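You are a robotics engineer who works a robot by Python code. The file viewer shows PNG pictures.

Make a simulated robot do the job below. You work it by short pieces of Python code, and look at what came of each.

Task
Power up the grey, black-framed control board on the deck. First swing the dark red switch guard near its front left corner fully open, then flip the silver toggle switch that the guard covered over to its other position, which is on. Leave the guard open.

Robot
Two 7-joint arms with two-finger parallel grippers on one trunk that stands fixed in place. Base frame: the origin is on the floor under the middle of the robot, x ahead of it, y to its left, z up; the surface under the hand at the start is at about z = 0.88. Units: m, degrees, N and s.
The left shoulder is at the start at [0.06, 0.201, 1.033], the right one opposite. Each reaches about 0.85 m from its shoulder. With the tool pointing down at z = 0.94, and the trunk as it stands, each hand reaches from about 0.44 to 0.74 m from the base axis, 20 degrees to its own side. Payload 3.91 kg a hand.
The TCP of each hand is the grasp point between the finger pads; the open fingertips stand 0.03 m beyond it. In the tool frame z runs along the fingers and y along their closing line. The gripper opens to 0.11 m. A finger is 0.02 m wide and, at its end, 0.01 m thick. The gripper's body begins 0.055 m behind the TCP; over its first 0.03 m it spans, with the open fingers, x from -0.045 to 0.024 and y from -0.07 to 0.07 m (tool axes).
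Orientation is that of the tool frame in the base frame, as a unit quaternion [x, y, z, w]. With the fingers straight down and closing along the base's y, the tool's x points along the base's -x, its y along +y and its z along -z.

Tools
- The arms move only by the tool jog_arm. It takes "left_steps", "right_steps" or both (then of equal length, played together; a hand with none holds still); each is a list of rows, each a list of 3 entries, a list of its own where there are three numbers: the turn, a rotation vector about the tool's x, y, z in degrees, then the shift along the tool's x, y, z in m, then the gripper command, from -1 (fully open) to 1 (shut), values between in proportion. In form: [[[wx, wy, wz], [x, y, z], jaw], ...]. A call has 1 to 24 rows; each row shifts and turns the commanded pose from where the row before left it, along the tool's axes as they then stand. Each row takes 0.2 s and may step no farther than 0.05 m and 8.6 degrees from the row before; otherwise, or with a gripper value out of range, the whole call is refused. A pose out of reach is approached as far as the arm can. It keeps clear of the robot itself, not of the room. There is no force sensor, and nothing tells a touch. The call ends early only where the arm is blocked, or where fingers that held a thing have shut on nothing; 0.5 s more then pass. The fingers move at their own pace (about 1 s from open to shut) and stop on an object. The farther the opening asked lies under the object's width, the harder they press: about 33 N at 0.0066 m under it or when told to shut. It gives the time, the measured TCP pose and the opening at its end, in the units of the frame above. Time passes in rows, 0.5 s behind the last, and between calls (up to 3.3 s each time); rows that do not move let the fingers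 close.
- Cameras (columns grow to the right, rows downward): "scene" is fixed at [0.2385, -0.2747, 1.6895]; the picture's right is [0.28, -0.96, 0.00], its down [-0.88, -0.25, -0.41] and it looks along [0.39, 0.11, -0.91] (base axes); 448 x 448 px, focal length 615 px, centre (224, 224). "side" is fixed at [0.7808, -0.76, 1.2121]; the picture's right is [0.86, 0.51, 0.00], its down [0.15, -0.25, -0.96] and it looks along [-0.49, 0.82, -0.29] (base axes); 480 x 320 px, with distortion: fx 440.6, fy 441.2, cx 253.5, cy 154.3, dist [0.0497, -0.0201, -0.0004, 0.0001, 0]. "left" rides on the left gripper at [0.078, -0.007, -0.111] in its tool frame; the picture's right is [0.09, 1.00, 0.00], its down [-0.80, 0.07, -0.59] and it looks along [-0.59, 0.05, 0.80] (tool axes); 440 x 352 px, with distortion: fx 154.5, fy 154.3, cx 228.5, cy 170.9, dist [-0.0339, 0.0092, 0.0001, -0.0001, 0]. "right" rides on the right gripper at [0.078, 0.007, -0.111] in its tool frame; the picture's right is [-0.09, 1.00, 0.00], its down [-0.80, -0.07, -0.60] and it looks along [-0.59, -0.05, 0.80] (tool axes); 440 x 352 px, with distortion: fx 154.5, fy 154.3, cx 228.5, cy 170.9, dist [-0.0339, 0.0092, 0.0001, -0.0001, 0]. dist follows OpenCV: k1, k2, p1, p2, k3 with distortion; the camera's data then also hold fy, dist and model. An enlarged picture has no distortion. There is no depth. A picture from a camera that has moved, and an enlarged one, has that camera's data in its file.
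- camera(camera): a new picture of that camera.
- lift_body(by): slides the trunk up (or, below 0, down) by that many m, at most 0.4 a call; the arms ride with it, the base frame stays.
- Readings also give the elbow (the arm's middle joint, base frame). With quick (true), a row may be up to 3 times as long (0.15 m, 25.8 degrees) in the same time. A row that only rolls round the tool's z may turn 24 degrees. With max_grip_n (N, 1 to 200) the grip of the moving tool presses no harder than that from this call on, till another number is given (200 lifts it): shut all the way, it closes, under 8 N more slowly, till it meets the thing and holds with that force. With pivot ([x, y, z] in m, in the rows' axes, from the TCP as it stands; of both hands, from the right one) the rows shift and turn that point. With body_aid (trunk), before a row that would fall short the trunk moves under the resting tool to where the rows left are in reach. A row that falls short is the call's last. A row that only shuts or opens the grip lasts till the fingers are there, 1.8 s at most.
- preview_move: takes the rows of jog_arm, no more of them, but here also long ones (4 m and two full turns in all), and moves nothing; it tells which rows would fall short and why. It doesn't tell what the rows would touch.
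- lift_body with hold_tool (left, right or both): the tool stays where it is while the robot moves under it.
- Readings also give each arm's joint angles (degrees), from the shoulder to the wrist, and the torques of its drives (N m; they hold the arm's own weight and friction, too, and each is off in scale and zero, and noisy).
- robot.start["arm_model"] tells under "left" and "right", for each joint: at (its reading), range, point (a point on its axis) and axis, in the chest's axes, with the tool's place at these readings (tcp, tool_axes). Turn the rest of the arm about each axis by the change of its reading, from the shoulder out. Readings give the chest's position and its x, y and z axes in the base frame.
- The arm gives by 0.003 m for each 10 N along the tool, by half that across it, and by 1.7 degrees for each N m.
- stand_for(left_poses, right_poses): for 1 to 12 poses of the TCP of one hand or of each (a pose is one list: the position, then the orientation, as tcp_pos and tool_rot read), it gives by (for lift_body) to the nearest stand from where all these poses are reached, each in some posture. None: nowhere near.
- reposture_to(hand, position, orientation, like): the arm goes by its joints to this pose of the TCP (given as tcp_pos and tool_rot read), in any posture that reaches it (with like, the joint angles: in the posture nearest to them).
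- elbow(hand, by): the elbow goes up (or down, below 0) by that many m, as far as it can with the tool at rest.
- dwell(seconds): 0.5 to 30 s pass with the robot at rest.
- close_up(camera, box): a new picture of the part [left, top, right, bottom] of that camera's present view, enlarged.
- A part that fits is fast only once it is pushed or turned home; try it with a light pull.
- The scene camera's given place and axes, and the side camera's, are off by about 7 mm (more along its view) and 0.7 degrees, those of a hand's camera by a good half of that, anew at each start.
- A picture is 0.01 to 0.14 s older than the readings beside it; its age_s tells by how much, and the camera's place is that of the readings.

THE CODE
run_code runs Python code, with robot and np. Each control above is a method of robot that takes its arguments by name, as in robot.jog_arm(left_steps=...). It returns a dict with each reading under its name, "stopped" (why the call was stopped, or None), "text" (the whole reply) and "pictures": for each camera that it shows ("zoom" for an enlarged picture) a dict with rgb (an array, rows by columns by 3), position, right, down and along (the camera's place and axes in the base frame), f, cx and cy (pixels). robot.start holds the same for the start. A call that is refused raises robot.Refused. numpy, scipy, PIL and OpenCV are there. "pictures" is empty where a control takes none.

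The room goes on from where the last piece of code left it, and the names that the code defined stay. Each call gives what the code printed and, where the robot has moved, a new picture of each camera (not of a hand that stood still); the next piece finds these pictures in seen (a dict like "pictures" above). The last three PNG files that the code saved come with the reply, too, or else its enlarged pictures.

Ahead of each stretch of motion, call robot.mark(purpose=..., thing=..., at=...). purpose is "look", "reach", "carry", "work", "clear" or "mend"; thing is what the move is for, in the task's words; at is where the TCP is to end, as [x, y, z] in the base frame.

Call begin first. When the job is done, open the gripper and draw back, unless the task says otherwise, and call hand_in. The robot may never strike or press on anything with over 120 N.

Request:
begin()

```text
The code runs in /workdir/runs/start0.
t: 0.0
left_tcp_pos: [0.3748, -0.0441, 1.1655]
left_tool_rot: [0.0, 1.0, 0.001, -0.001]
left_grip_width: 0.1102
left_joint angles: [-51.6, 28.6, -5.9, 73.3, -11.0, 92.8, 46.9]
left_joint torques: [-4.79, -10.41, 1.84, -7.21, 0.06, 0.09, 0.1]
left_elbow: [0.1593, 0.1842, 1.3537]
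right_tcp_pos: [0.4153, -0.3698, 1.1257]
right_tool_rot: [0.0, 1.0, 0.001, -0.001]
right_grip_width: 0.1101
right_joint angles: [-1.4, 8.1, -12.1, 81.5, -18.0, 86.9, -10.1]
right_joint torques: [-3.37, -8.41, 1.73, -6.37, 0.12, 0.05, 0.04]
right_elbow: [0.1106, -0.3168, 1.3489]
trunk travel left (down, up): [-0.477, 0.113]
chest position: [0.0009, -0.0011, 1.0327]
chest axes: [[1.0, 0.0, -0.0014], [0.0, 1.0, 0.0009], [0.0014, -0.0009, 1.0]]
at 0 s; pictures: scene, right, left, side
```

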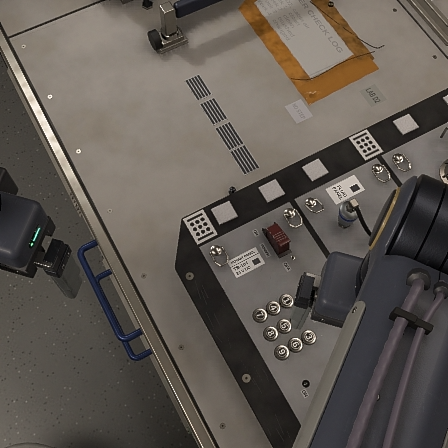

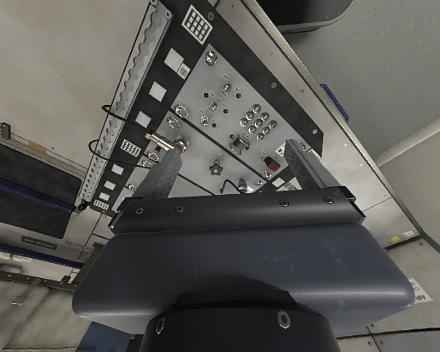

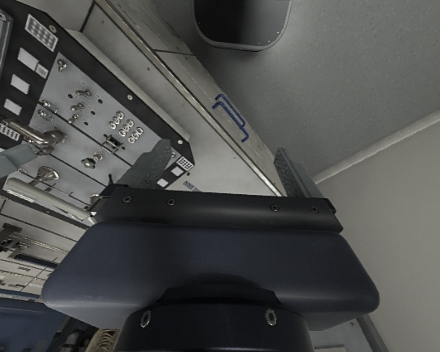

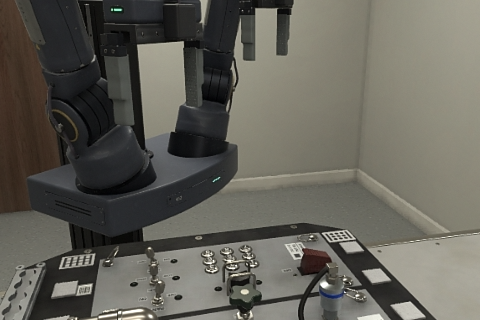

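```python
from PIL import Image
print(robot.start.keys())
print(robot.start['arm_model'])
r1=robot.close_up(camera='scene',box=[240,200,315,275])
r2=robot.close_up(camera='side',box=[275,225,355,305])
r3=robot.close_up(camera='right',box=[240,130,310,200])
for r in (r1,r2,r3):
    print(r['text'])
    z=r['pictures']['zoom']
    print({k:(v if k!='rgb' else v.shape) for k,v in z.items()})
```

```text
dict_keys(['stopped', 'text', 't', 'left_tcp_pos', 'left_tool_rot', 'left_grip_width', 'left_joint angles', 'left_joint torques', 'left_elbow', 'right_tcp_pos', 'right_tool_rot', 'right_grip_width', 'right_joint angles', 'right_joint torques', 'right_elbow', 'trunk travel left (down, up)', 'chest position', 'chest axes', 'pictures', 'arm_model'])
{'left': {'at': [-51.61, 28.56, -5.88, 73.34, -10.99, 92.82, 46.95], 'range': [[-129.0, 129.0], [-84.0, 118.0], [-147.0, 147.0], [2.0, 152.0], [-164.0, 164.0], [-115.0, 115.0], [-172.0, 172.0]], 'point': [[0.0587, 0.147, -0.151], [0.0585, 0.2024, 0.0001], [0.0885, 0.1973, 0.0969], [0.1584, 0.1855, 0.3226], [0.2265, 0.1126, 0.3277], [0.3711, -0.0422, 0.3385], [0.3713, -0.0423, 0.2685]], 'axis': [[-0.0014, 0.3438, 0.9391], [0.7841, 0.5832, -0.2124], [-0.2956, 0.05, -0.954], [0.7241, 0.6631, -0.1896], [-0.6818, 0.7298, -0.0511], [0.7307, 0.6827, 0.0007], [-0.0018, 0.0009, 1.0]], 'slides': [False, False, False, False, False, False, False], 'tcp': [0.3715, -0.0424, 0.1335], 'tool_axes': [[-1.0, 0.0, -0.0018], [0.0, 1.0, -0.0009], [0.0018, -0.0009, -1.0]]}, 'right': {'at': [-1.42, 8.06, -12.1, 81.54, -18.01, 86.92, -10.11], 'range': [[-129.0, 129.0], [-84.0, 118.0], [-147.0, 147.0], [2.0, 152.0], [-164.0, 164.0], [-115.0, 115.0], [-172.0, 172.0]], 'point': [[0.0587, -0.1454, -0.1507], [0.0585, -0.2005, 0.0005], [0.0726, -0.2345, 0.095],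 [0.1055, -0.3138, 0.3154], [0.2036, -0.3313, 0.3103], [0.4122, -0.3685, 0.2993], [0.4123, -0.3686, 0.2293]], 'axis': [[0.0014, 0.342, -0.9397], [-0.0253, 0.9394, 0.3419], [0.1389, -0.3354, 0.9318], [0.1828, 0.9334, 0.3087], [0.9832, -0.1754, -0.0518], [0.1756, 0.9845, -0.0001], [0.002, -0.0005, -1.0]], 'slides': [False, False, False, False, False, False, False], 'tcp': [0.4126, -0.3686, 0.0943], 'tool_axes': [[-1.0, 0.0001, -0.002], [0.0001, 1.0, -0.0005], [0.002, -0.0005, -1.0]]}}
5.97 times; it has an f, cx and cy of its own
{'position': array([ 0.2385, -0.2747,  1.6895]), 'right': array([ 0.2761, -0.9611,  0.    ]), 'down': array([-0.8776, -0.2521, -0.4078]), 'along': array([ 0.3919,  0.1126, -0.9131]), 'f': 3676.2, 'cx': -95.6, 'cy': 143.4, 'age_s': 0.031, 'rgb': (448, 448, 3)}
4.03 times; it has an f, cx and cy of its own
{'position': array([ 0.7808, -0.76  ,  1.2121]), 'right': array([0.8599, 0.5104, 0.    ]), 'down': array([ 0.1502, -0.2531, -0.9557]), 'along': array([-0.4878,  0.8218, -0.2943]), 'f': 1776.0, 'cx': -7.0, 'cy': -283.8, 'age_s': 0.089, 'rgb': (320, 480, 3)}
4.95 times; it has an f, cx and cy of its own
{'position': array([ 0.3379, -0.3635,  1.235 ]), 'right': array([ 8.720e-02,  9.962e-01, -4.000e-04]), 'down': array([ 0.8011, -0.0698,  0.5944]), 'along': array([ 0.592 , -0.0521, -0.8042]), 'f': 764.6, 'cx': -12.5, 'cy': 204.9, 'age_s': 0.047, 'rgb': (351, 440, 3)}
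at 0 s; pictures: 002_zoom.png, 003_zoom.png, 004_zoom.png
```

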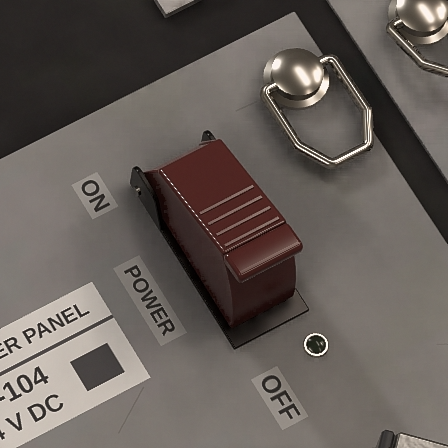

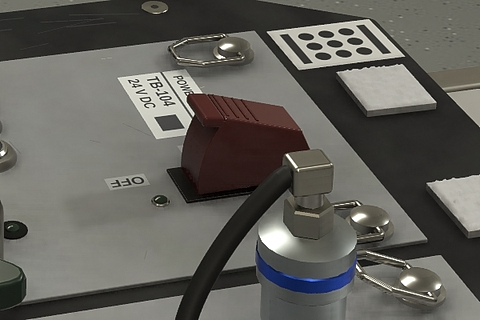

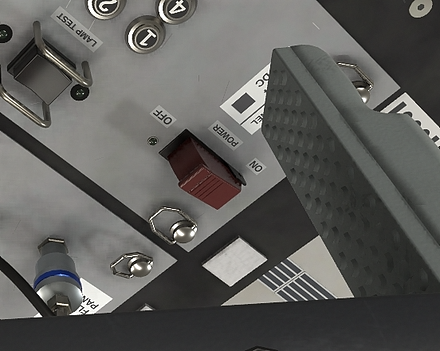

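```python
import cv2
from scipy.spatial.transform import Rotation as R
def ray(p,uv):
    d=p['along']+p['right']*(uv[0]-p['cx'])/p['f']+p['down']*(uv[1]-p['cy'])/p.get('fy',p['f'])
    return np.array(p['position']),d/np.linalg.norm(d)
def tri(obs):
    A=np.zeros((3,3));b=np.zeros(3);rs=[]
    for p,uv in obs:
        o,d=ray(p,uv);M=np.eye(3)-np.outer(d,d);A+=M;b+=M@o;rs.append((o,M))
    x=np.linalg.solve(A,b)
    return x,[round(float(np.linalg.norm(M@(x-o))),4) for o,M in rs]
def onz(p,uv,z):
    o,d=ray(p,uv);return o+d*(z-o[2])/d[2]
def proj(p,x):
    v=np.array(x)-p['position'];w=v@p['along']
    return np.array([p['cx']+p['f']*(v@p['right'])/w,p['cy']+p.get('fy',p['f'])*(v@p['down'])/w])
np.set_printoptions(precision=4,suppress=True)
S1=r1['pictures']['zoom'];D1=r2['pictures']['zoom'];H1=r3['pictures']['zoom']
def save(p,name,k=2):
    im=Image.fromarray(p['rgb']);im.resize((im.width*k,im.height*k),Image.LANCZOS).save(name)
D2=robot.close_up(camera='side',box=[275,235,355,288])['pictures']['zoom']
save(S1,'a.png');save(D2,'b.png');save(H1,'c.png')
print({k:(v if k!='rgb' else v.shape) for k,v in D2.items()})
print('led',tri([(S1,(315.5,344.5)),(D1,(161,200)),(H1,(153,141))]))
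print('led',tri([(S1,(315.5,344.5)),(D1,(161,200))]))
print('ball',tri([(S1,(297,72)),(D1,(368,216)),(H1,(184,233))]))
```

```text
{'position': array([ 0.7808, -0.76  ,  1.2121]), 'right': array([0.8599, 0.5104, 0.    ]), 'down': array([ 0.1502, -0.2531, -0.9557]), 'along': array([-0.4878,  0.8218, -0.2943]), 'f': 2655.6, 'cx': -129.3, 'cy': -483.0, 'age_s': 0.089, 'rgb': (320, 480, 3)}
led (array([ 0.5633, -0.2869,  0.8819]), [0.0049, 0.0024, 0.0064])
led (array([ 0.5625, -0.2821,  0.8811]), [0.0002, 0.0002])
ball (array([ 0.628 , -0.2665,  0.8852]), [0.005, 0.0026, 0.0068])
at 0 s; pictures: a.png, b.png, c.png
```

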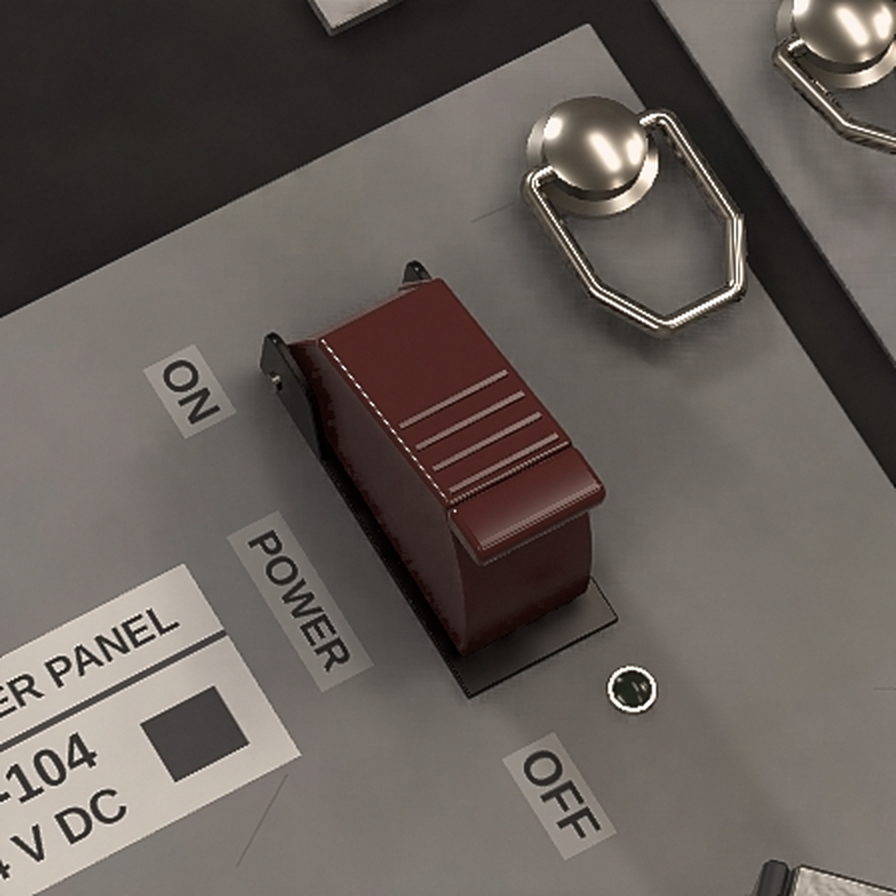

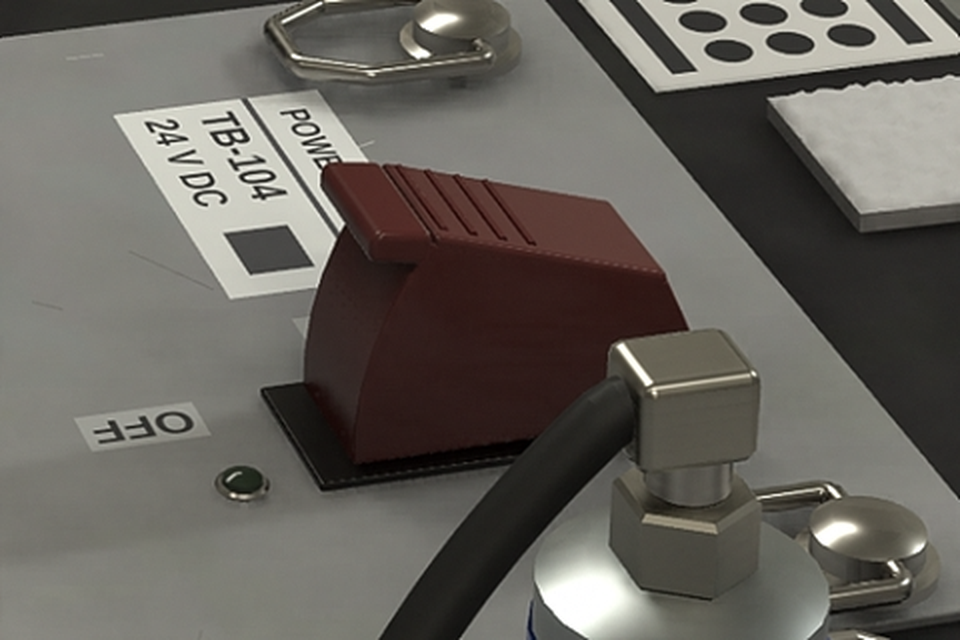

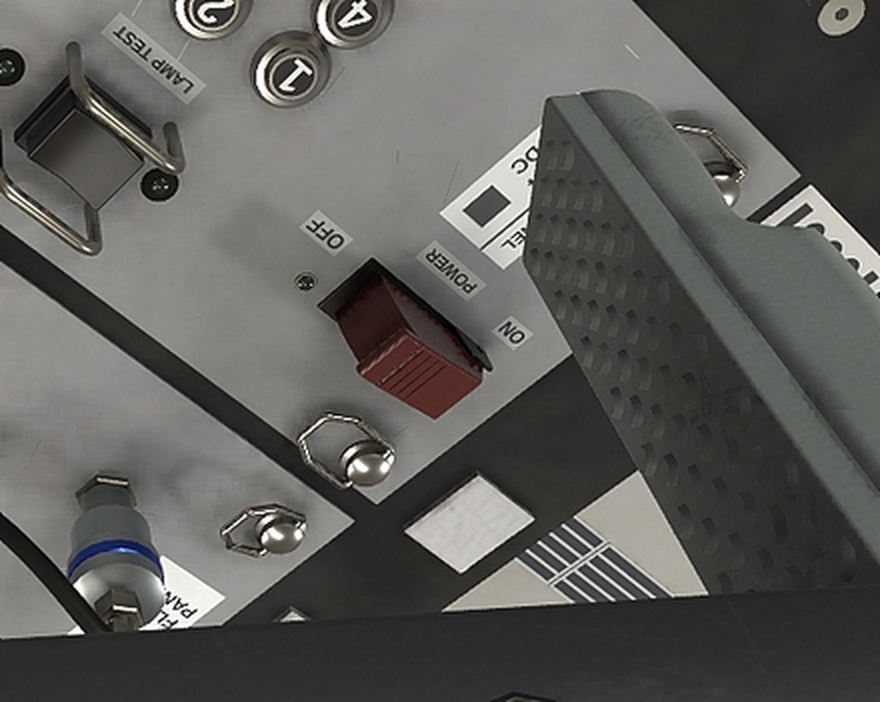

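```python
h=lambda u,v:(u/2,v/2)
F={
'led':[(S1,h(632,689)),(D2,h(242,482)),(H1,h(306,282))],
'plate_fl':[(S1,h(469,697)),(D2,h(261,390)),(H1,h(373,258))],
'plate_fr':[(S1,h(618,621)),(D2,h(322,487)),(H1,h(318,305))],
'lip_l':[(S1,h(481,556)),(D2,h(324,167)),(H1,h(402,331))],
'lip_r':[(S1,h(604,492)),(D2,h(372,238)),(H1,h(357,367))],
'top_bl':[(S1,h(322,341)),(D2,h(609,201)),(H1,h(481,382))],
'top_br':[(S1,h(440,280)),(D2,h(664,273)),(H1,h(436,419))],
'label_c':[(S1,h(300,755)),(D2,h(230,298)),(H1,h(441,213))],
}
for k,o in F.items():
    print(k,tri(o[:2]),tri([o[1],o[2]]),tri(o))
print('hinge pin',[onz(S1,h(277,382),z) for z in (0.885,0.89)])
L1=robot.close_up(camera='left',box=[95,110,185,200])['pictures']['zoom']
save(L1,'a.png')
S2=robot.close_up(camera='scene',box=[170,140,400,370])['pictures']['zoom']
save(S2,'b.png')
D3=robot.close_up(camera='side',box=[190,200,400,320])['pictures']['zoom']
save(D3,'c.png')
```

```text
led (array([ 0.5625, -0.2823,  0.8811]), [0.0001, 0.0001]) (array([ 0.564 , -0.2917,  0.8846]), [0.0032, 0.0032]) (array([ 0.5633, -0.2871,  0.8819]), [0.0049, 0.0023, 0.0063])
plate_fl (array([ 0.5562, -0.2641,  0.8813]), [0.0001, 0.0001]) (array([ 0.558 , -0.2742,  0.885 ]), [0.0034, 0.0034]) (array([ 0.5572, -0.2691,  0.882 ]), [0.0051, 0.0024, 0.0066])
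plate_fr (array([ 0.5705, -0.2786,  0.881 ]), [0.0002, 0.0002]) (array([ 0.572 , -0.288 ,  0.8844]), [0.0034, 0.0034]) (array([ 0.5713, -0.2834,  0.8817]), [0.0048, 0.0024, 0.0063])
lip_l (array([ 0.5619, -0.2616,  0.9105]), [0.0002, 0.0002]) (array([ 0.5633, -0.272 ,  0.9133]), [0.004, 0.004]) (array([ 0.5627, -0.2668,  0.9106]), [0.0052, 0.003, 0.0072])
lip_r (array([ 0.5733, -0.2733,  0.9106]), [0.0001, 0.0001]) (array([ 0.574 , -0.2826,  0.9127]), [0.004, 0.004]) (array([ 0.5737, -0.278 ,  0.9104]), [0.0047, 0.0029, 0.0067])
top_bl (array([ 0.587 , -0.237 ,  0.9014]), [0.0003, 0.0003]) (array([ 0.5881, -0.2472,  0.904 ]), [0.0039, 0.0039]) (array([ 0.5877, -0.242 ,  0.9013]), [0.005, 0.003, 0.0069])
top_br (array([ 0.5983, -0.2484,  0.9012]), [0.0002, 0.0002]) (array([ 0.5993, -0.2583,  0.9039]), [0.0036, 0.0036]) (array([ 0.599 , -0.2533,  0.9013]), [0.0049, 0.0027, 0.0066])
label_c (array([ 0.5439, -0.2468,  0.8808]), [0.0002, 0.0002]) (array([ 0.546 , -0.2573,  0.8846]), [0.0034, 0.0034]) (array([ 0.5451, -0.2519,  0.8814]), [0.0052, 0.0025, 0.0068])
hinge pin [array([ 0.5873, -0.2325,  0.885 ]), array([ 0.5851, -0.2328,  0.89  ])]
at 0 s; pictures: a.png, b.png, c.png
```

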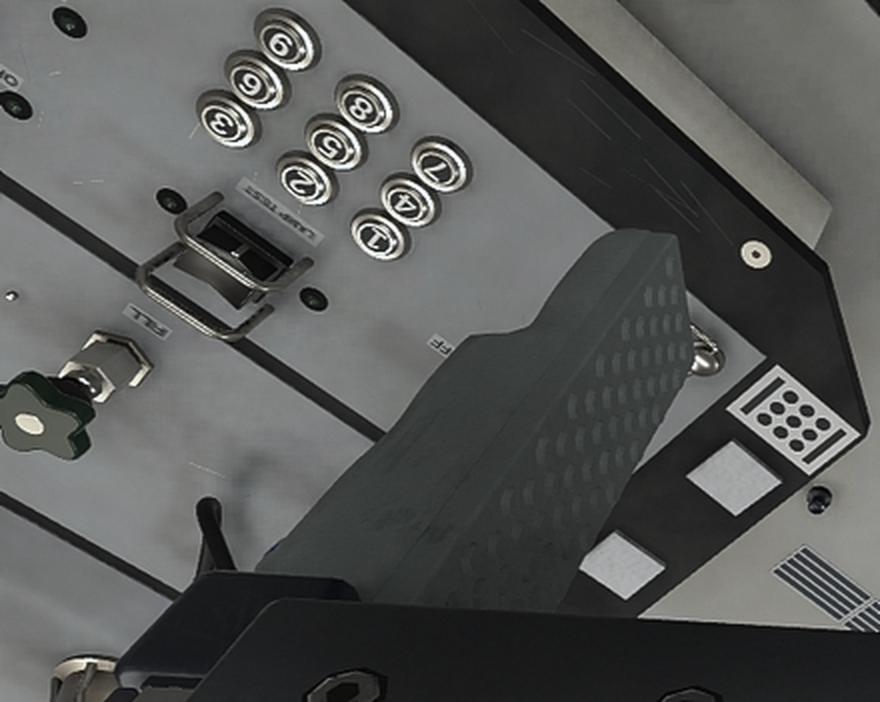

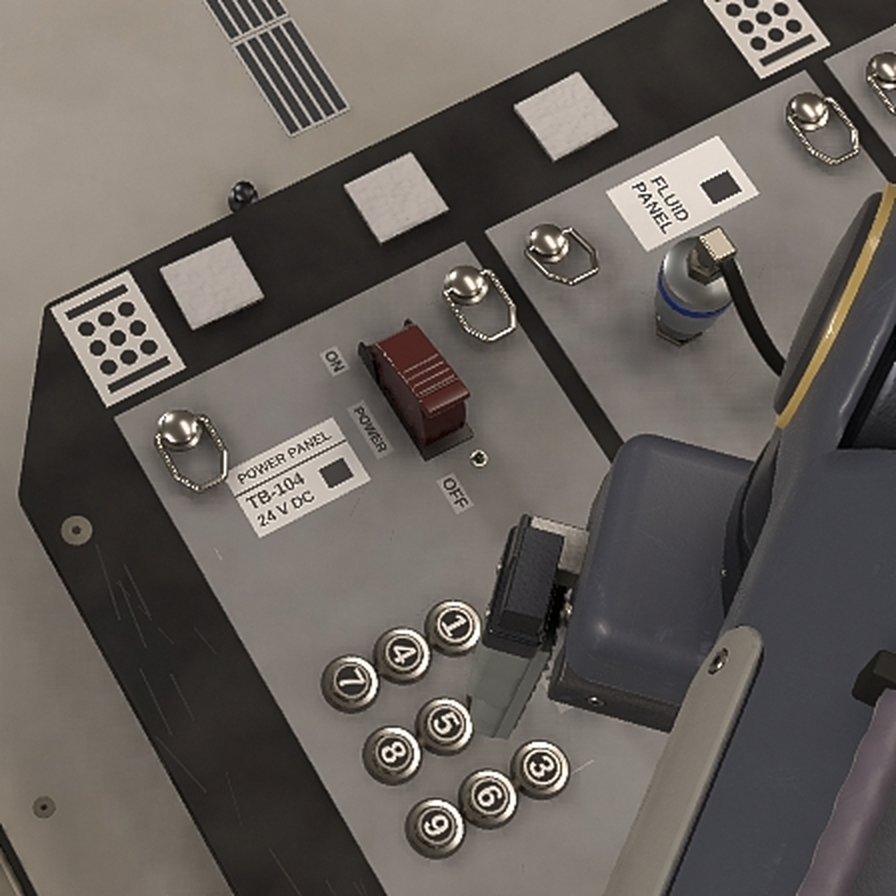

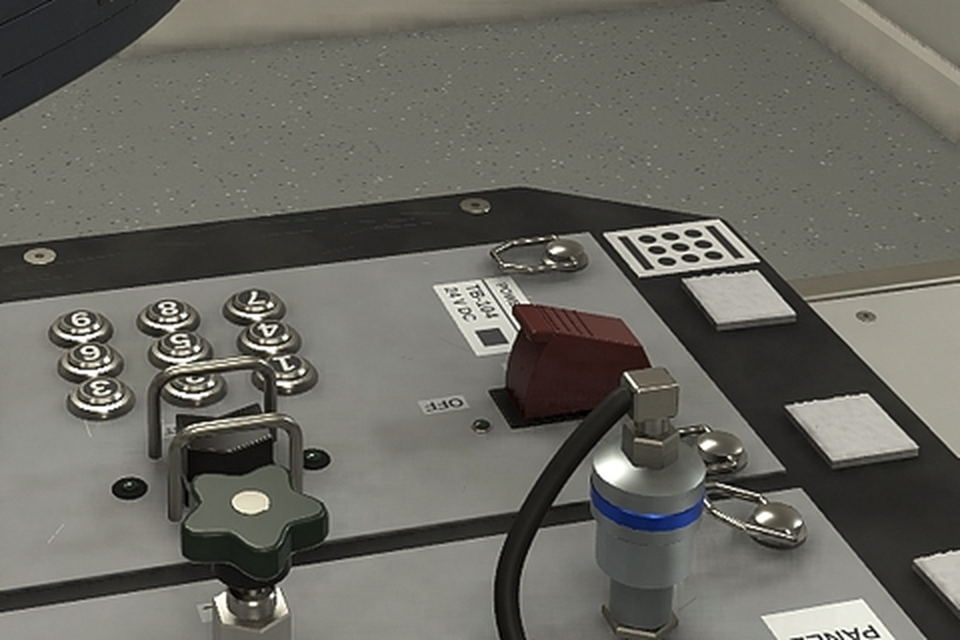

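```python
from scipy.optimize import least_squares
# observations: (camera name, picture, uv)
OBS={k:[(n,p,uv) for n,(p,uv) in zip(('scene','side','right'),o)] for k,o in F.items()}
OBS['k1']=[('scene',S2,h(455,625)),('side',D3,h(284,366)),('right',H1,h(291,74)),('left',L1,h(377,238))]
OBS['k4']=[('scene',S2,h(403,653)),('side',D3,h(268,331)),('right',H1,h(354,13)),('left',L1,h(407,202))]
OBS['k7']=[('scene',S2,h(351,681)),('side',D3,h(254,298)),('left',L1,h(438,166))]
OBS['k9']=[('scene',S2,h(436,826)),('side',D3,h(80,320)),('left',L1,h(283,42))]
OBS['k3']=[('scene',S2,h(541,767)),('side',D3,h(99,389)),('left',L1,h(224,121))]
OBS['screw']=[('scene',S2,h(77,530)),('side',D3,h(475,205)),('right',H1,h(841,14)),('left',L1,h(756,254))]
OBS['pcorner']=[('scene',S2,h(115,416)),('side',D3,h(588,233)),('right',H1,h(801,177)),('left',L1,h(766,356))]
OBS['pcorner2']=[('scene',S2,h(466,241)),('side',D3,h(785,472)),('right',H1,h(378,504))]
OBS['led2']=[('side',D3,h(315,458)),('right',H1,h(160,185)),('left',L1,h(313,299))]
cams=['scene','side','right','left']
def adj(p,c):
    Rm=np.array([p['right'],p['down'],p['along']]).T
    R2=Rm@R.from_rotvec(c[3:]).as_matrix()
    q=dict(p);q['position']=p['position']+Rm@c[:3];q['right'],q['down'],q['along']=R2.T
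    return q
def bundle(OBS,extra=None):
    keys=list(OBS)
    X0=np.array([tri([(p,uv) for n,p,uv in OBS[k]])[0] for k in keys])
    def res(x):
        C={n:x[6*i:6*i+6] for i,n in enumerate(cams)};X=x[24:].reshape(-1,3);r=[]
        for n in cams:
            s=1 if n in('scene','side') else 0.55
            r+=list(C[n][:3]/(np.array([.004,.004,.006])*s))+list(C[n][3:]/(np.radians(.45)*s))
        for k,xx in zip(keys,X):
            for n,p,uv in OBS[k]:
                r+=list((proj(adj(p,C[n]),xx)-uv)/1.0)
        if extra: r+=extra(C,dict(zip(keys,X)))
        return np.array(r)
    s=least_squares(res,np.r_[np.zeros(24),X0.ravel()],x_scale=0.01,loss='soft_l1')
    cov=np.linalg.inv(s.jac.T@s.jac)
    C={n:s.x[6*i:6*i+6] for i,n in enumerate(cams)}
    return C,dict(zip(keys,s.x[24:].reshape(-1,3))),s,np.sqrt(np.diag(cov))[24:27]
C,X,s,sd=bundle(OBS)
print(np.abs(s.fun[24:]).max(),np.sqrt((s.fun[24:]**2).mean()),sd)
for n in cams: print(n,C[n][:3],np.degrees(C[n][3:]))
for k in X: print(k,X[k])
print('coupling top',tri([(adj(S2,C['scene']),h(717,243)),(adj(D3,C['side']),h(650,376))]))
print('lamp bar',tri([(adj(H1,C['right']),h(178,168)),(adj(D3,C['side']),h(270,362))]))
```

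```text
1.8905930567553924 0.37263495930462215 [0.003  0.0026 0.0045]
scene [0.0052 0.0019 0.0183] [-0.116   0.5911 -0.4131]
side [-0.0016  0.0036  0.0025] [-0.5061 -0.2555 -0.211 ]
right [-0.0006  0.0008 -0.0019] [ 0.0537 -0.1829 -0.079 ]
left [ 0.0029  0.0008 -0.0009] [-0.0857  0.1477  0.1468]
led [ 0.5645 -0.2947  0.8793]
plate_fl [ 0.5582 -0.2769  0.8793]
plate_fr [ 0.5724 -0.2911  0.8792]
lip_l [ 0.5637 -0.2742  0.908 ]
lip_r [ 0.5748 -0.2856  0.9082]
top_bl [ 0.5881 -0.2501  0.8991]
top_br [ 0.5993 -0.2612  0.899 ]
label_c [ 0.5461 -0.26    0.8787]
k1 [ 0.5017 -0.3012  0.8823]
k4 [ 0.487  -0.2866  0.8824]
k7 [ 0.4725 -0.272   0.8827]
k9 [ 0.4332 -0.3115  0.8825]
k3 [ 0.462  -0.3404  0.8825]
screw [ 0.4998 -0.1666  0.877 ]
pcorner [ 0.5437 -0.1668  0.8781]
pcorner2 [ 0.6466 -0.2699  0.8783]
led2 [ 0.5314 -0.334   0.8793]
coupling top (array([ 0.6347, -0.3522,  0.9481]), [0.0002, 0.0002])
lamp bar (array([ 0.5146, -0.3311,  0.903 ]), [0.0005, 0.0005])
at 0 s; pictures: none, as the robot has not moved
```

```python
from scipy.spatial.transform import Slerp
U=np.array([1,1,0])/np.sqrt(2);V=np.array([-1,1,0])/np.sqrt(2);Z=np.array([0,0,1.])
RT=R.from_matrix(np.array([-U,V,-Z]).T)
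jaw=lambda w:float(np.clip(1-w/0.055,-1,1))
cmd={'p':np.array(robot.start['right_tcp_pos']),'R':R.from_quat(robot.start['right_tool_rot'])}
def rows_for(poses):
    p,Rr=cmd['p'],cmd['R'];rows=[]
    for q,Rq,j in poses:
        rows.append([np.degrees((Rr.inv()*Rq).as_rotvec()).tolist(),Rr.inv().apply(q-p).tolist(),j]);p,Rr=q,Rq
    return rows
def go(poses,**kw):
    r=robot.jog_arm(right_steps=rows_for(poses),**kw)
    cmd['p'],cmd['R']=np.array(poses[-1][0]),poses[-1][1]
    print(r['text']);print('stopped',r['stopped'],'cmd',cmd['p'],'err',np.array(r['right_tcp_pos'])-cmd['p'])
    return r
ease=lambda t:t*t*(3-2*t)
tgt=np.array([0.577,-0.272,0.962])
n=11;sl=Slerp([0,1],R.concatenate([cmd['R'],RT]));p0=cmd['p'].copy()
ctrl=np.array([0.56,-0.283,1.06])
poses=[]
for i in range(1,n+1):
    t=ease(i/n)
    poses.append(((1-t)**2*p0+2*t*(1-t)*ctrl+t*t*tgt,sl(t),jaw(0.11+(0.042-0.11)*min(1,i/8))))
pv=robot.preview_move(right_steps=rows_for(poses));print(pv['text'])
```

```text
every row is in reach
at 0 s; pictures: scene, side
```

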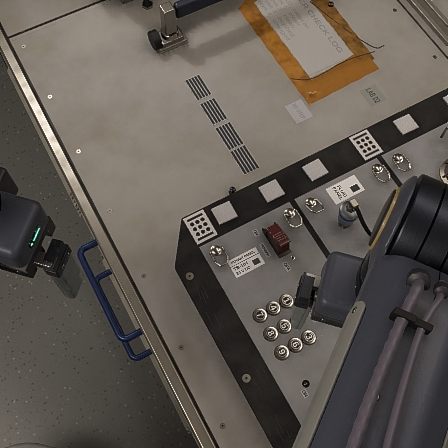

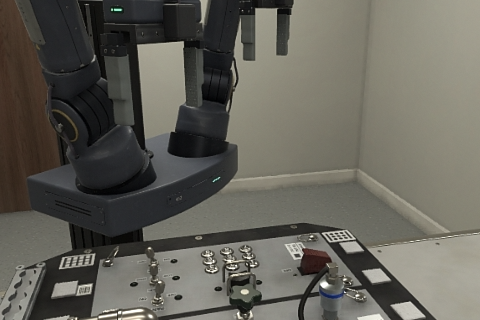

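```python
robot.mark(purpose='reach',thing='dark red switch guard',at=[0.577,-0.272,0.922])
rA=go(poses)
H2=robot.close_up(camera='right',box=[170,120,290,216])['pictures']['zoom']
D4=robot.close_up(camera='side',box=[240,180,390,280])['pictures']['zoom']
save(H2,'a.png');save(D4,'b.png')
```

```text
t: 3.3
left_tcp_pos: [0.3748, -0.0442, 1.1659]
left_tool_rot: [0.0, 1.0, 0.001, -0.001]
left_grip_width: 0.1102
left_joint angles: [-51.7, 28.6, -5.9, 73.3, -11.0, 93.0, 47.1]
left_joint torques: [-4.88, -10.37, 1.85, -7.19, 0.04, 0.1, 0.11]
left_elbow: [0.1593, 0.1842, 1.3537]
right_tcp_pos: [0.5761, -0.2711, 0.9614]
right_tool_rot: [-0.38, 0.925, 0.001, 0.0]
right_grip_width: 0.0421
right_joint angles: [0.8, 40.7, -2.3, 69.0, -19.6, 70.4, -40.7]
right_joint torques: [-6.36, -16.49, 1.76, -5.83, 0.04, 0.0, 0.06]
right_elbow: [0.2792, -0.2927, 1.2732]
right joints allow a turn about the tool's z of: [240.0, -140.0]
trunk travel left (down, up): [-0.477, 0.113]
chest position: [0.0016, -0.001, 1.0338]
chest axes: [[1.0, 0.0, -0.002], [0.0, 1.0, 0.0007], [0.002, -0.0007, 1.0]]
stopped None cmd [ 0.577 -0.272  0.962] err [-0.0009  0.0009 -0.0006]
at 3 s; pictures: scene, right, side, a.png, b.png
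```

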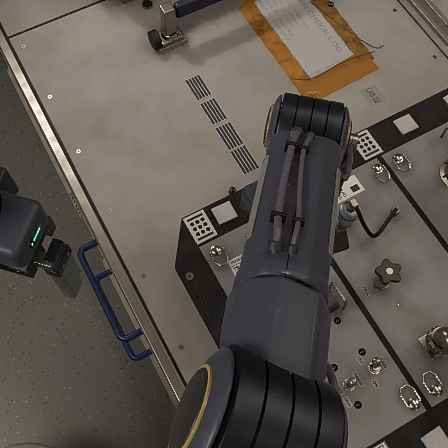

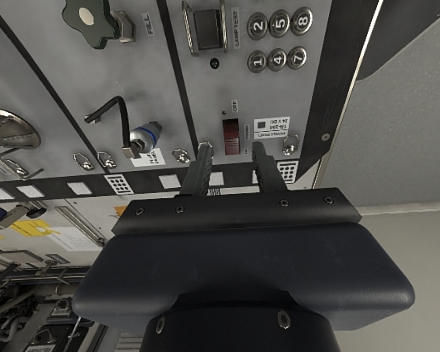

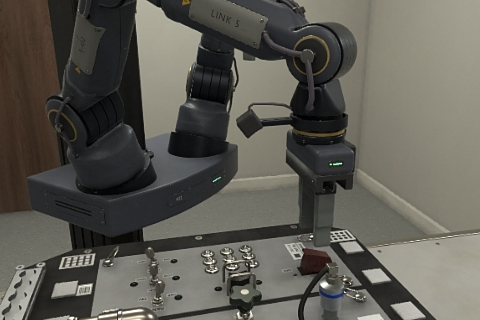

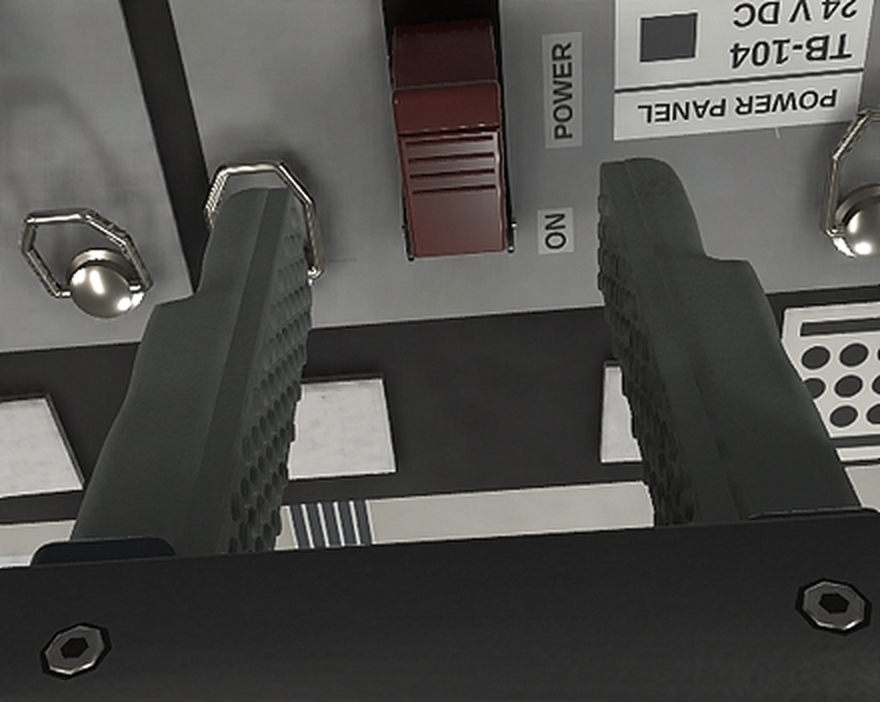

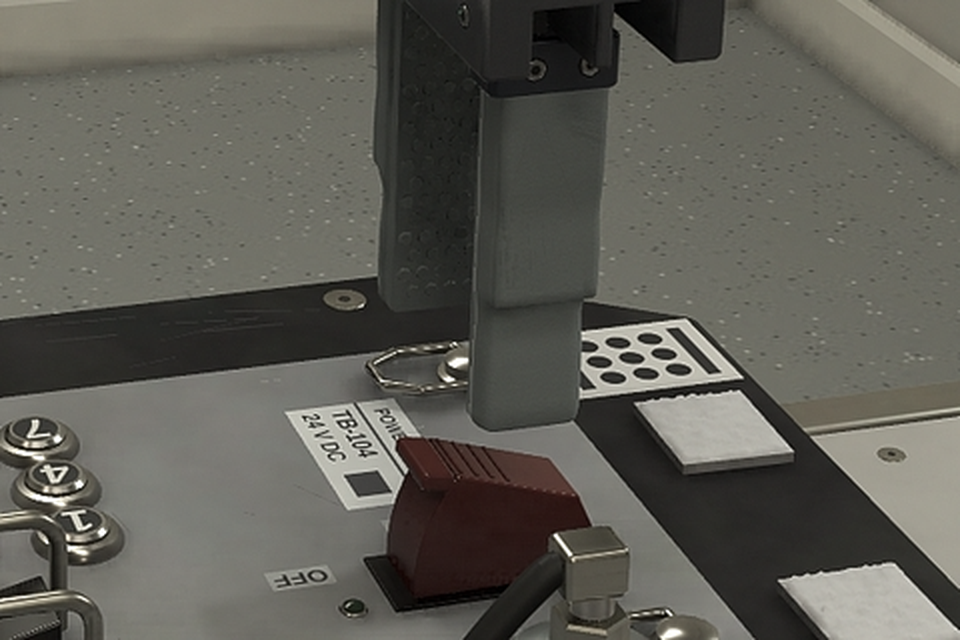

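```python
from PIL import ImageDraw
H3=robot.close_up(camera='right',box=[190,98,275,166])['pictures']['zoom']
H4=robot.close_up(camera='right',box=[170,10,370,170])['pictures']['zoom']
def fingerpts(r):
    p=np.array(r['right_tcp_pos']);Rr=R.from_quat(r['right_tool_rot']);w=r['right_grip_width']/2
    return {f'{sx}{sy}{o}':p+Rr.apply([sx*0.01,sy*(w+o),0.03]) for sx in(-1,1) for sy in(-1,1) for o in (0,0.01)}
def overlay(p,pts,name,k=2):
    im=Image.fromarray(p['rgb']);im=im.resize((im.width*k,im.height*k),Image.LANCZOS);d=ImageDraw.Draw(im)
    for x in pts:
        u,v=proj(p,x)*k;d.ellipse([u-2,v-2,u+2,v+2],fill=(0,255,0))
    im.save(name)
pts=list(X.values())+list(fingerpts(rA).values())
overlay(adj(H3,C['right']),pts,'a.png');overlay(adj(H4,C['right']),pts,'b.png');overlay(adj(D4,C['side']),pts,'c.png')
```

```text
at 3 s; pictures: a.png, b.png, c.png
```

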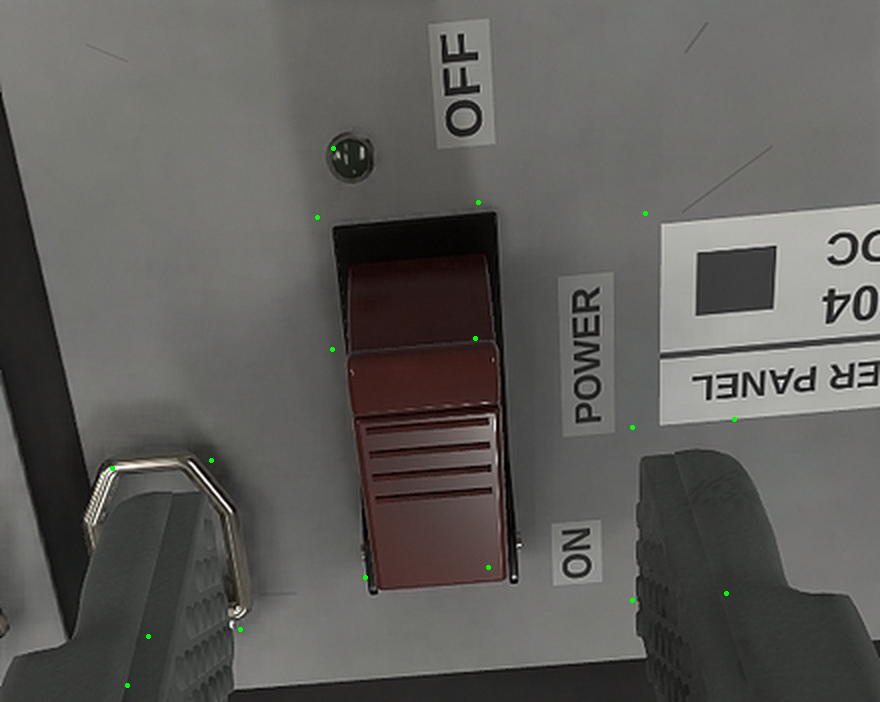

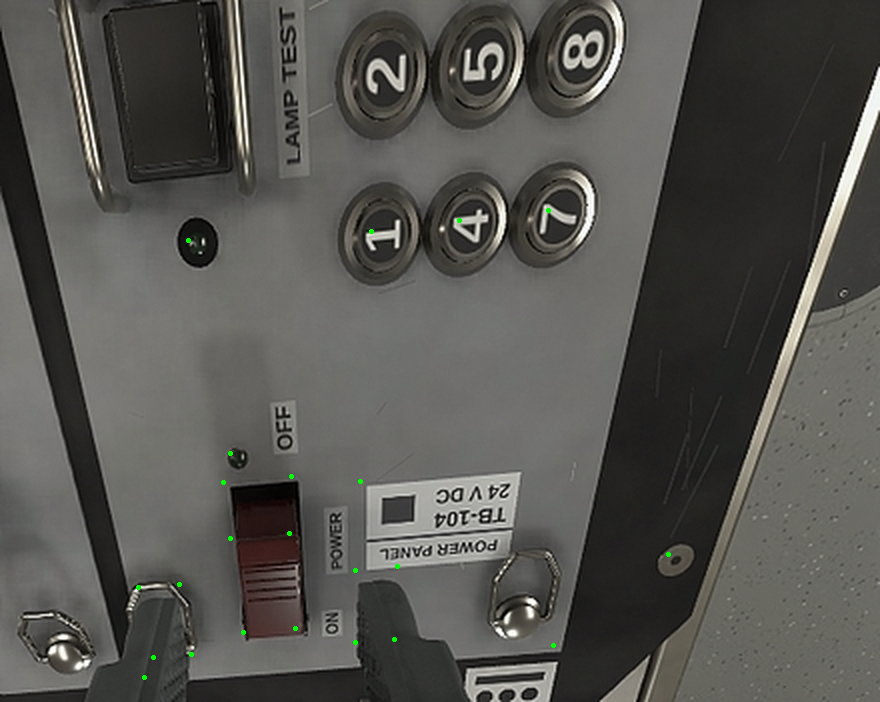

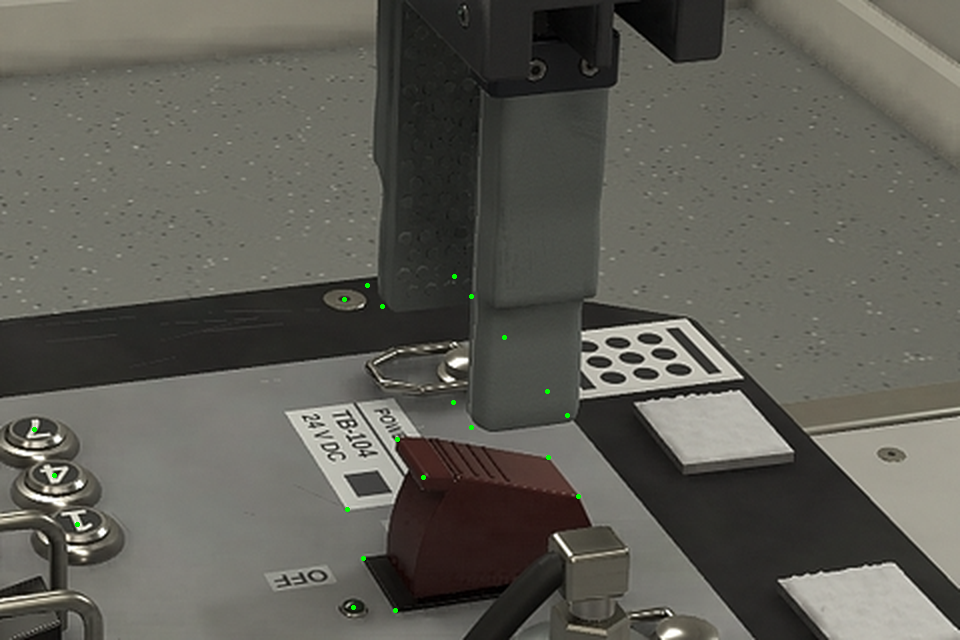

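```python
add={'led':(H3,h(351,157)),'plate_fl':(H3,h(497,211)),'plate_fr':(H3,h(332,226)),'lip_l':(H3,h(495,347)),'lip_r':(H3,h(349,359)),
'top_bl':(H3,h(504,579)),'top_br':(H3,h(379,589)),'label_c':(H3,h(661,224)),
'k1':(H4,h(381,235)),'k4':(H4,h(470,225)),'k7':(H4,h(559,215)),'screw':(H4,h(675,560)),'pcorner':(H4,h(560,651)),'led2':(H4,h(197,243))}
for k,(p,uv) in add.items(): OBS[k].append(('right',p,uv))
OBS['pin_l']=[('scene',S1,h(277,382)),('right',H3,h(519,541))]
OBS['ear_l']=[('scene',S1,h(273,335)),('right',H3,h(514,581))]
OBS['ear_r']=[('scene',S1,h(414,263)),('right',H3,h(373,592))]
pA=np.array(rA['right_tcp_pos']);RA=R.from_quat(rA['right_tool_rot'])
def extra(C,Xd):
    r=[]
    q=adj(H3,C['right'])
    a=proj(q,pA+RA.apply([0.01,0.0218,0.0285]));b=proj(q,pA+RA.apply([0.01,-0.0218,0.0285]))
    m=(a+b)/2-np.array(h(420.5,474));r+=[m[0]/1,m[1]/3]
    q=adj(D4,C['side'])
    r+=list((proj(q,pA+RA.apply([0,-0.029,0.03]))-np.array(h(524,426)))/np.array([2,3]))
    r+=list((proj(q,pA+RA.apply([0.008,0.0215,0.03]))-np.array(h(396,310)))/np.array([2,2]))
    zs=np.array([Xd[k][2] for k in('label_c','pcorner','pcorner2')]);r+=list((zs-zs.mean())/0.0003)
    return r
C,X,s,sd=bundle(OBS,extra)
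print(np.abs(s.fun[24:]).max(),np.sqrt((s.fun[24:]**2).mean()),sd,s.fun[-9:])
for n in cams: print(n,C[n][:3],np.degrees(C[n][3:]))
uvz=lambda x:np.array([x@U,x@V,x[2]])
for k in X: print(k,X[k],uvz(X[k]))
print('tcp',uvz(pA),'cmd',uvz(cmd['p']))
d=X['pcorner2']-X['pcorner'];print(np.degrees(np.arctan2(d[1],d[0]))+90)
print(np.degrees((RT.inv()*RA).as_rotvec()))
# side profile of the guard
def onv(p,uv,v):
    o,d=ray(p,uv);return o+d*(v-o@V)/(d@V)
vr=X['top_br']@V
for nm,uv in dict(lip_tip_low=(372,258),lip_root=(418,264),front_mid=(372,360),front_bot=(356,462),bot=(530,440),top_b=(664,273),back=(690,330)).items():
    print(nm,uvz(onv(adj(D2,C['side']),h(*uv),vr-0.0004)))
```

```text
2.0155803906970107 0.3919573527879237 [0.0004 0.0005 0.0009] [-0.0968 -0.6111  0.0726 -0.4358  0.4521  0.2551  0.2433 -0.1117 -0.1316]
scene [0.0062 0.0034 0.0184] [-0.1055  0.4229 -0.2897]
side [-0.0038  0.0036  0.0054] [-0.4333 -0.1755 -0.3062]
right [-0.0013 -0.0014 -0.0014] [ 0.0025  0.1194 -0.0099]
left [ 0.0037  0.0002 -0.0013] [-0.0349  0.1445  0.2533]
led [ 0.5623 -0.2934  0.8797] [ 0.1902 -0.6051  0.8797]
plate_fl [ 0.556  -0.2756  0.8797] [ 0.1983 -0.5881  0.8797]
plate_fr [ 0.5702 -0.2899  0.8797] [ 0.1982 -0.6082  0.8797]
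lip_l [ 0.5614 -0.2731  0.9084] [ 0.2039 -0.5901  0.9084]
lip_r [ 0.5726 -0.2845  0.9086] [ 0.2037 -0.6061  0.9086]
top_bl [ 0.586  -0.2489  0.8996] [ 0.2384 -0.5903  0.8996]
top_br [ 0.5972 -0.2601  0.8995] [ 0.2384 -0.6062  0.8995]
label_c [ 0.5441 -0.2587  0.8791] [ 0.2018 -0.5677  0.8791]
k1 [ 0.4998 -0.2999  0.8826] [ 0.1413 -0.5655  0.8826]
k4 [ 0.4851 -0.2853  0.8828] [ 0.1413 -0.5448  0.8828]
k7 [ 0.4706 -0.2707  0.883 ] [ 0.1414 -0.5242  0.883 ]
k9 [ 0.4313 -0.3101  0.8828] [ 0.0857 -0.5243  0.8828]
k3 [ 0.46   -0.339   0.8827] [ 0.0856 -0.565   0.8827]
screw [ 0.4979 -0.1655  0.8776] [ 0.2351 -0.4691  0.8776]
pcorner [ 0.5416 -0.1658  0.879 ] [ 0.2658 -0.5002  0.879 ]
pcorner2 [ 0.6442 -0.2687  0.879 ] [ 0.2656 -0.6455  0.879 ]
led2 [ 0.5293 -0.3326  0.8797] [ 0.1391 -0.6094  0.8797]
pin_l [ 0.5861 -0.2447  0.8845] [ 0.2415 -0.5875  0.8845]
ear_l [ 0.5896 -0.2429  0.8891] [ 0.2451 -0.5887  0.8891]
ear_r [ 0.6033 -0.2564  0.8887] [ 0.2453 -0.6079  0.8887]
tcp [ 0.2157 -0.5991  0.9614] cmd [ 0.2157 -0.6003  0.962 ]
44.924530128332854
[-0.1059 -0.0439  0.3332]
lip_tip_low [ 0.2036 -0.6066  0.9065]
lip_root [ 0.209  -0.6066  0.905 ]
front_mid [ 0.2041 -0.6066  0.8938]
front_bot [ 0.2028 -0.6066  0.8812]
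bot [ 0.2233 -0.6066  0.8809]
top_b [ 0.2381 -0.6066  0.8998]
back [ 0.2417 -0.6066  0.8921]
at 3 s; pictures: none, as the robot has not moved
```

```python
B=lambda u,v,z:u*U+v*V+z*Z
VG=-0.5982
off=cmd['p']-pA
g=B(0.212,VG,0.923)
robot.mark(purpose='reach',thing='dark red switch guard',at=g.round(4).tolist())
p0=cmd['p'].copy();n=5
poses=[(p0+(g+off-p0)*ease(i/n),RT,jaw(0.042-0.012*i/n)) for i in range(1,n+1)]
rB=go(poses,max_grip_n=8)
print(uvz(np.array(rB['right_tcp_pos'])))
def look(extra_pts=()):
    global Hn,Dn
    Hn=adj(robot.close_up(camera='right',box=[185,112,285,192])['pictures']['zoom'],C['right'])
    Dn=adj(robot.close_up(camera='side',box=[270,218,375,288])['pictures']['zoom'],C['side'])
    overlay(Hn,extra_pts,'a.png');overlay(Dn,extra_pts,'b.png')
look(list(X.values()))
```

```text
t: 4.6
left_tcp_pos: [0.3749, -0.0442, 1.1659]
left_tool_rot: [0.0, 1.0, 0.001, -0.001]
left_grip_width: 0.1102
left_joint angles: [-51.7, 28.6, -5.9, 73.3, -11.0, 93.0, 47.1]
left_joint torques: [-4.84, -10.59, 1.93, -7.21, 0.04, 0.1, 0.11]
left_elbow: [0.1593, 0.1842, 1.3537]
right_tcp_pos: [0.5735, -0.274, 0.9237]
right_tool_rot: [-0.381, 0.925, -0.001, -0.004]
right_grip_width: 0.0301
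right_joint angles: [2.1, 42.8, -2.9, 72.2, -20.3, 64.9, -40.3]
right_joint torques: [-5.78, -16.89, 1.39, -5.63, 0.06, -0.02, 0.03]
right_elbow: [0.2897, -0.2938, 1.2616]
right joints allow a turn about the tool's z of: [240.0, -150.0]
trunk travel left (down, up): [-0.477, 0.113]
chest position: [0.0017, -0.0011, 1.0338]
chest axes: [[1.0, 0.0, -0.0021], [0.0, 1.0, 0.0007], [0.0021, -0.0007, 1.0]]
stopped None cmd [ 0.5738 -0.274   0.9236] err [-0.0003 -0.      0.0001]
[ 0.2118 -0.5993  0.9237]
at 5 s; pictures: scene, right, side, a.png, b.png
```

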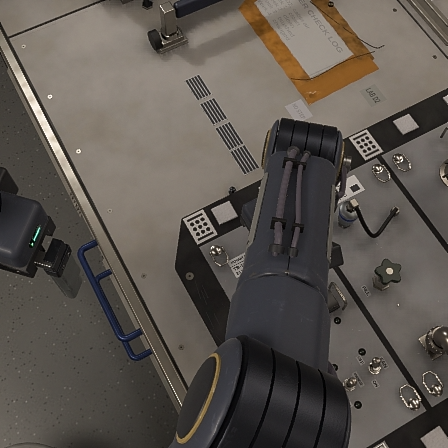

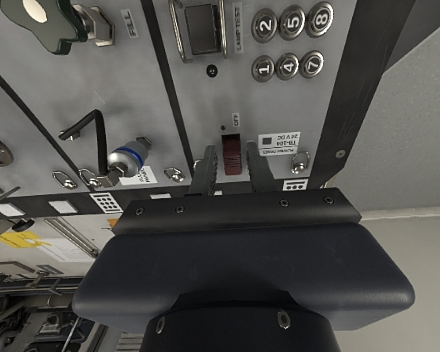

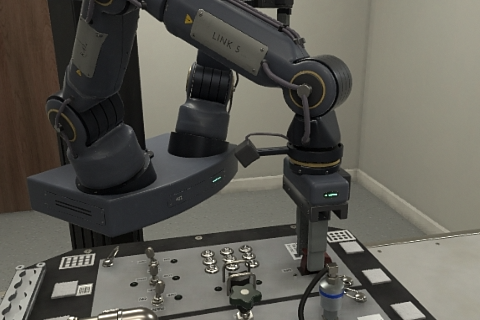

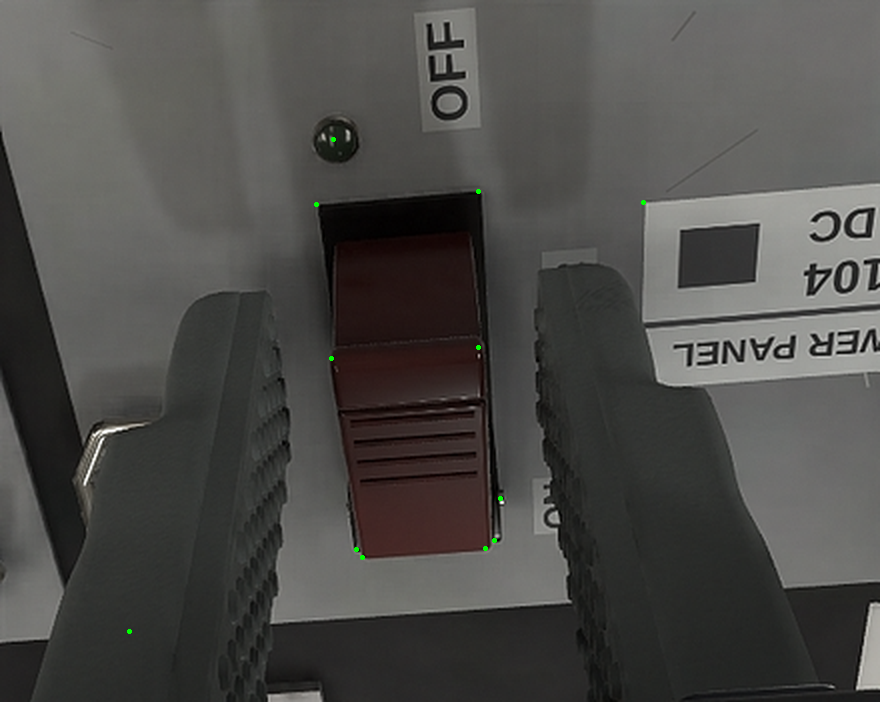

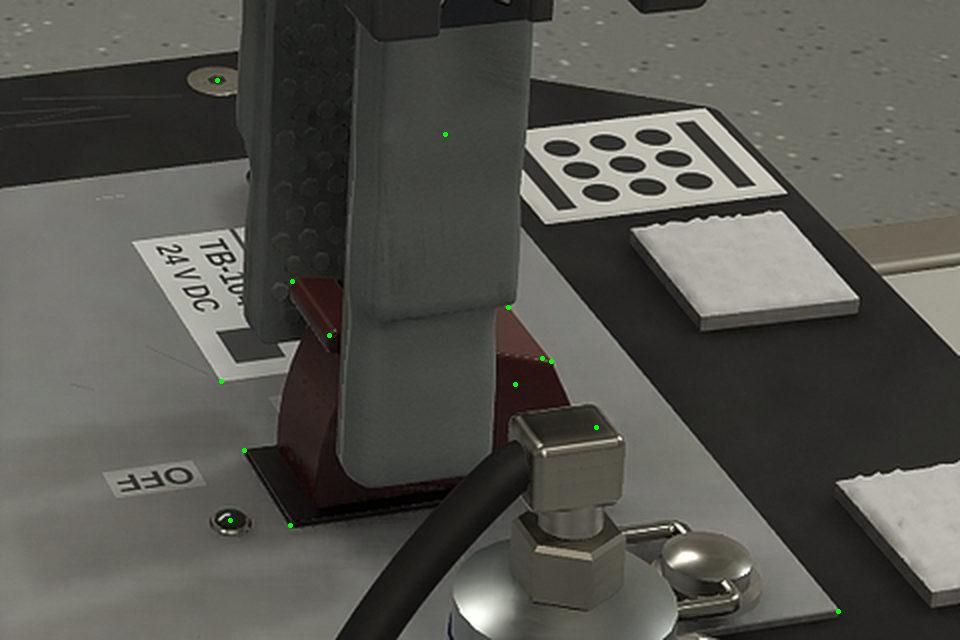

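```python
rC=go([(cmd['p'].copy(),RT,1.0)],max_grip_n=8)
print(uvz(np.array(rC['right_tcp_pos'])))
look()
```

```text
t: 6.2
left_tcp_pos: [0.3746, -0.0443, 1.166]
left_tool_rot: [0.0, 1.0, 0.001, -0.001]
left_grip_width: 0.1102
left_joint angles: [-51.7, 28.6, -5.9, 73.2, -11.0, 93.0, 47.0]
left_joint torques: [-4.65, -9.92, 1.81, -7.38, 0.06, 0.1, 0.08]
left_elbow: [0.1593, 0.1842, 1.3537]
right_tcp_pos: [0.5732, -0.274, 0.9239]
right_tool_rot: [-0.382, 0.924, 0.0, 0.0]
right_grip_width: 0.0167
right_joint angles: [2.3, 42.7, -2.7, 72.4, -20.1, 64.7, -40.5]
right_joint torques: [-6.77, -15.89, 2.1, -6.78, 0.2, -0.34, 0.1]
right_elbow: [0.2893, -0.2961, 1.2623]
right joints allow a turn about the tool's z of: [240.0, -150.0]
trunk travel left (down, up): [-0.477, 0.113]
chest position: [0.0014, -0.0011, 1.0338]
chest axes: [[1.0, -0.0001, -0.0018], [0.0001, 1.0, 0.0008], [0.0018, -0.0008, 1.0]]
stopped None cmd [ 0.5738 -0.274   0.9236] err [-0.0006 -0.      0.0003]
[ 0.2116 -0.5991  0.9239]
at 6 s; pictures: scene, right, side, a.png, b.png
```

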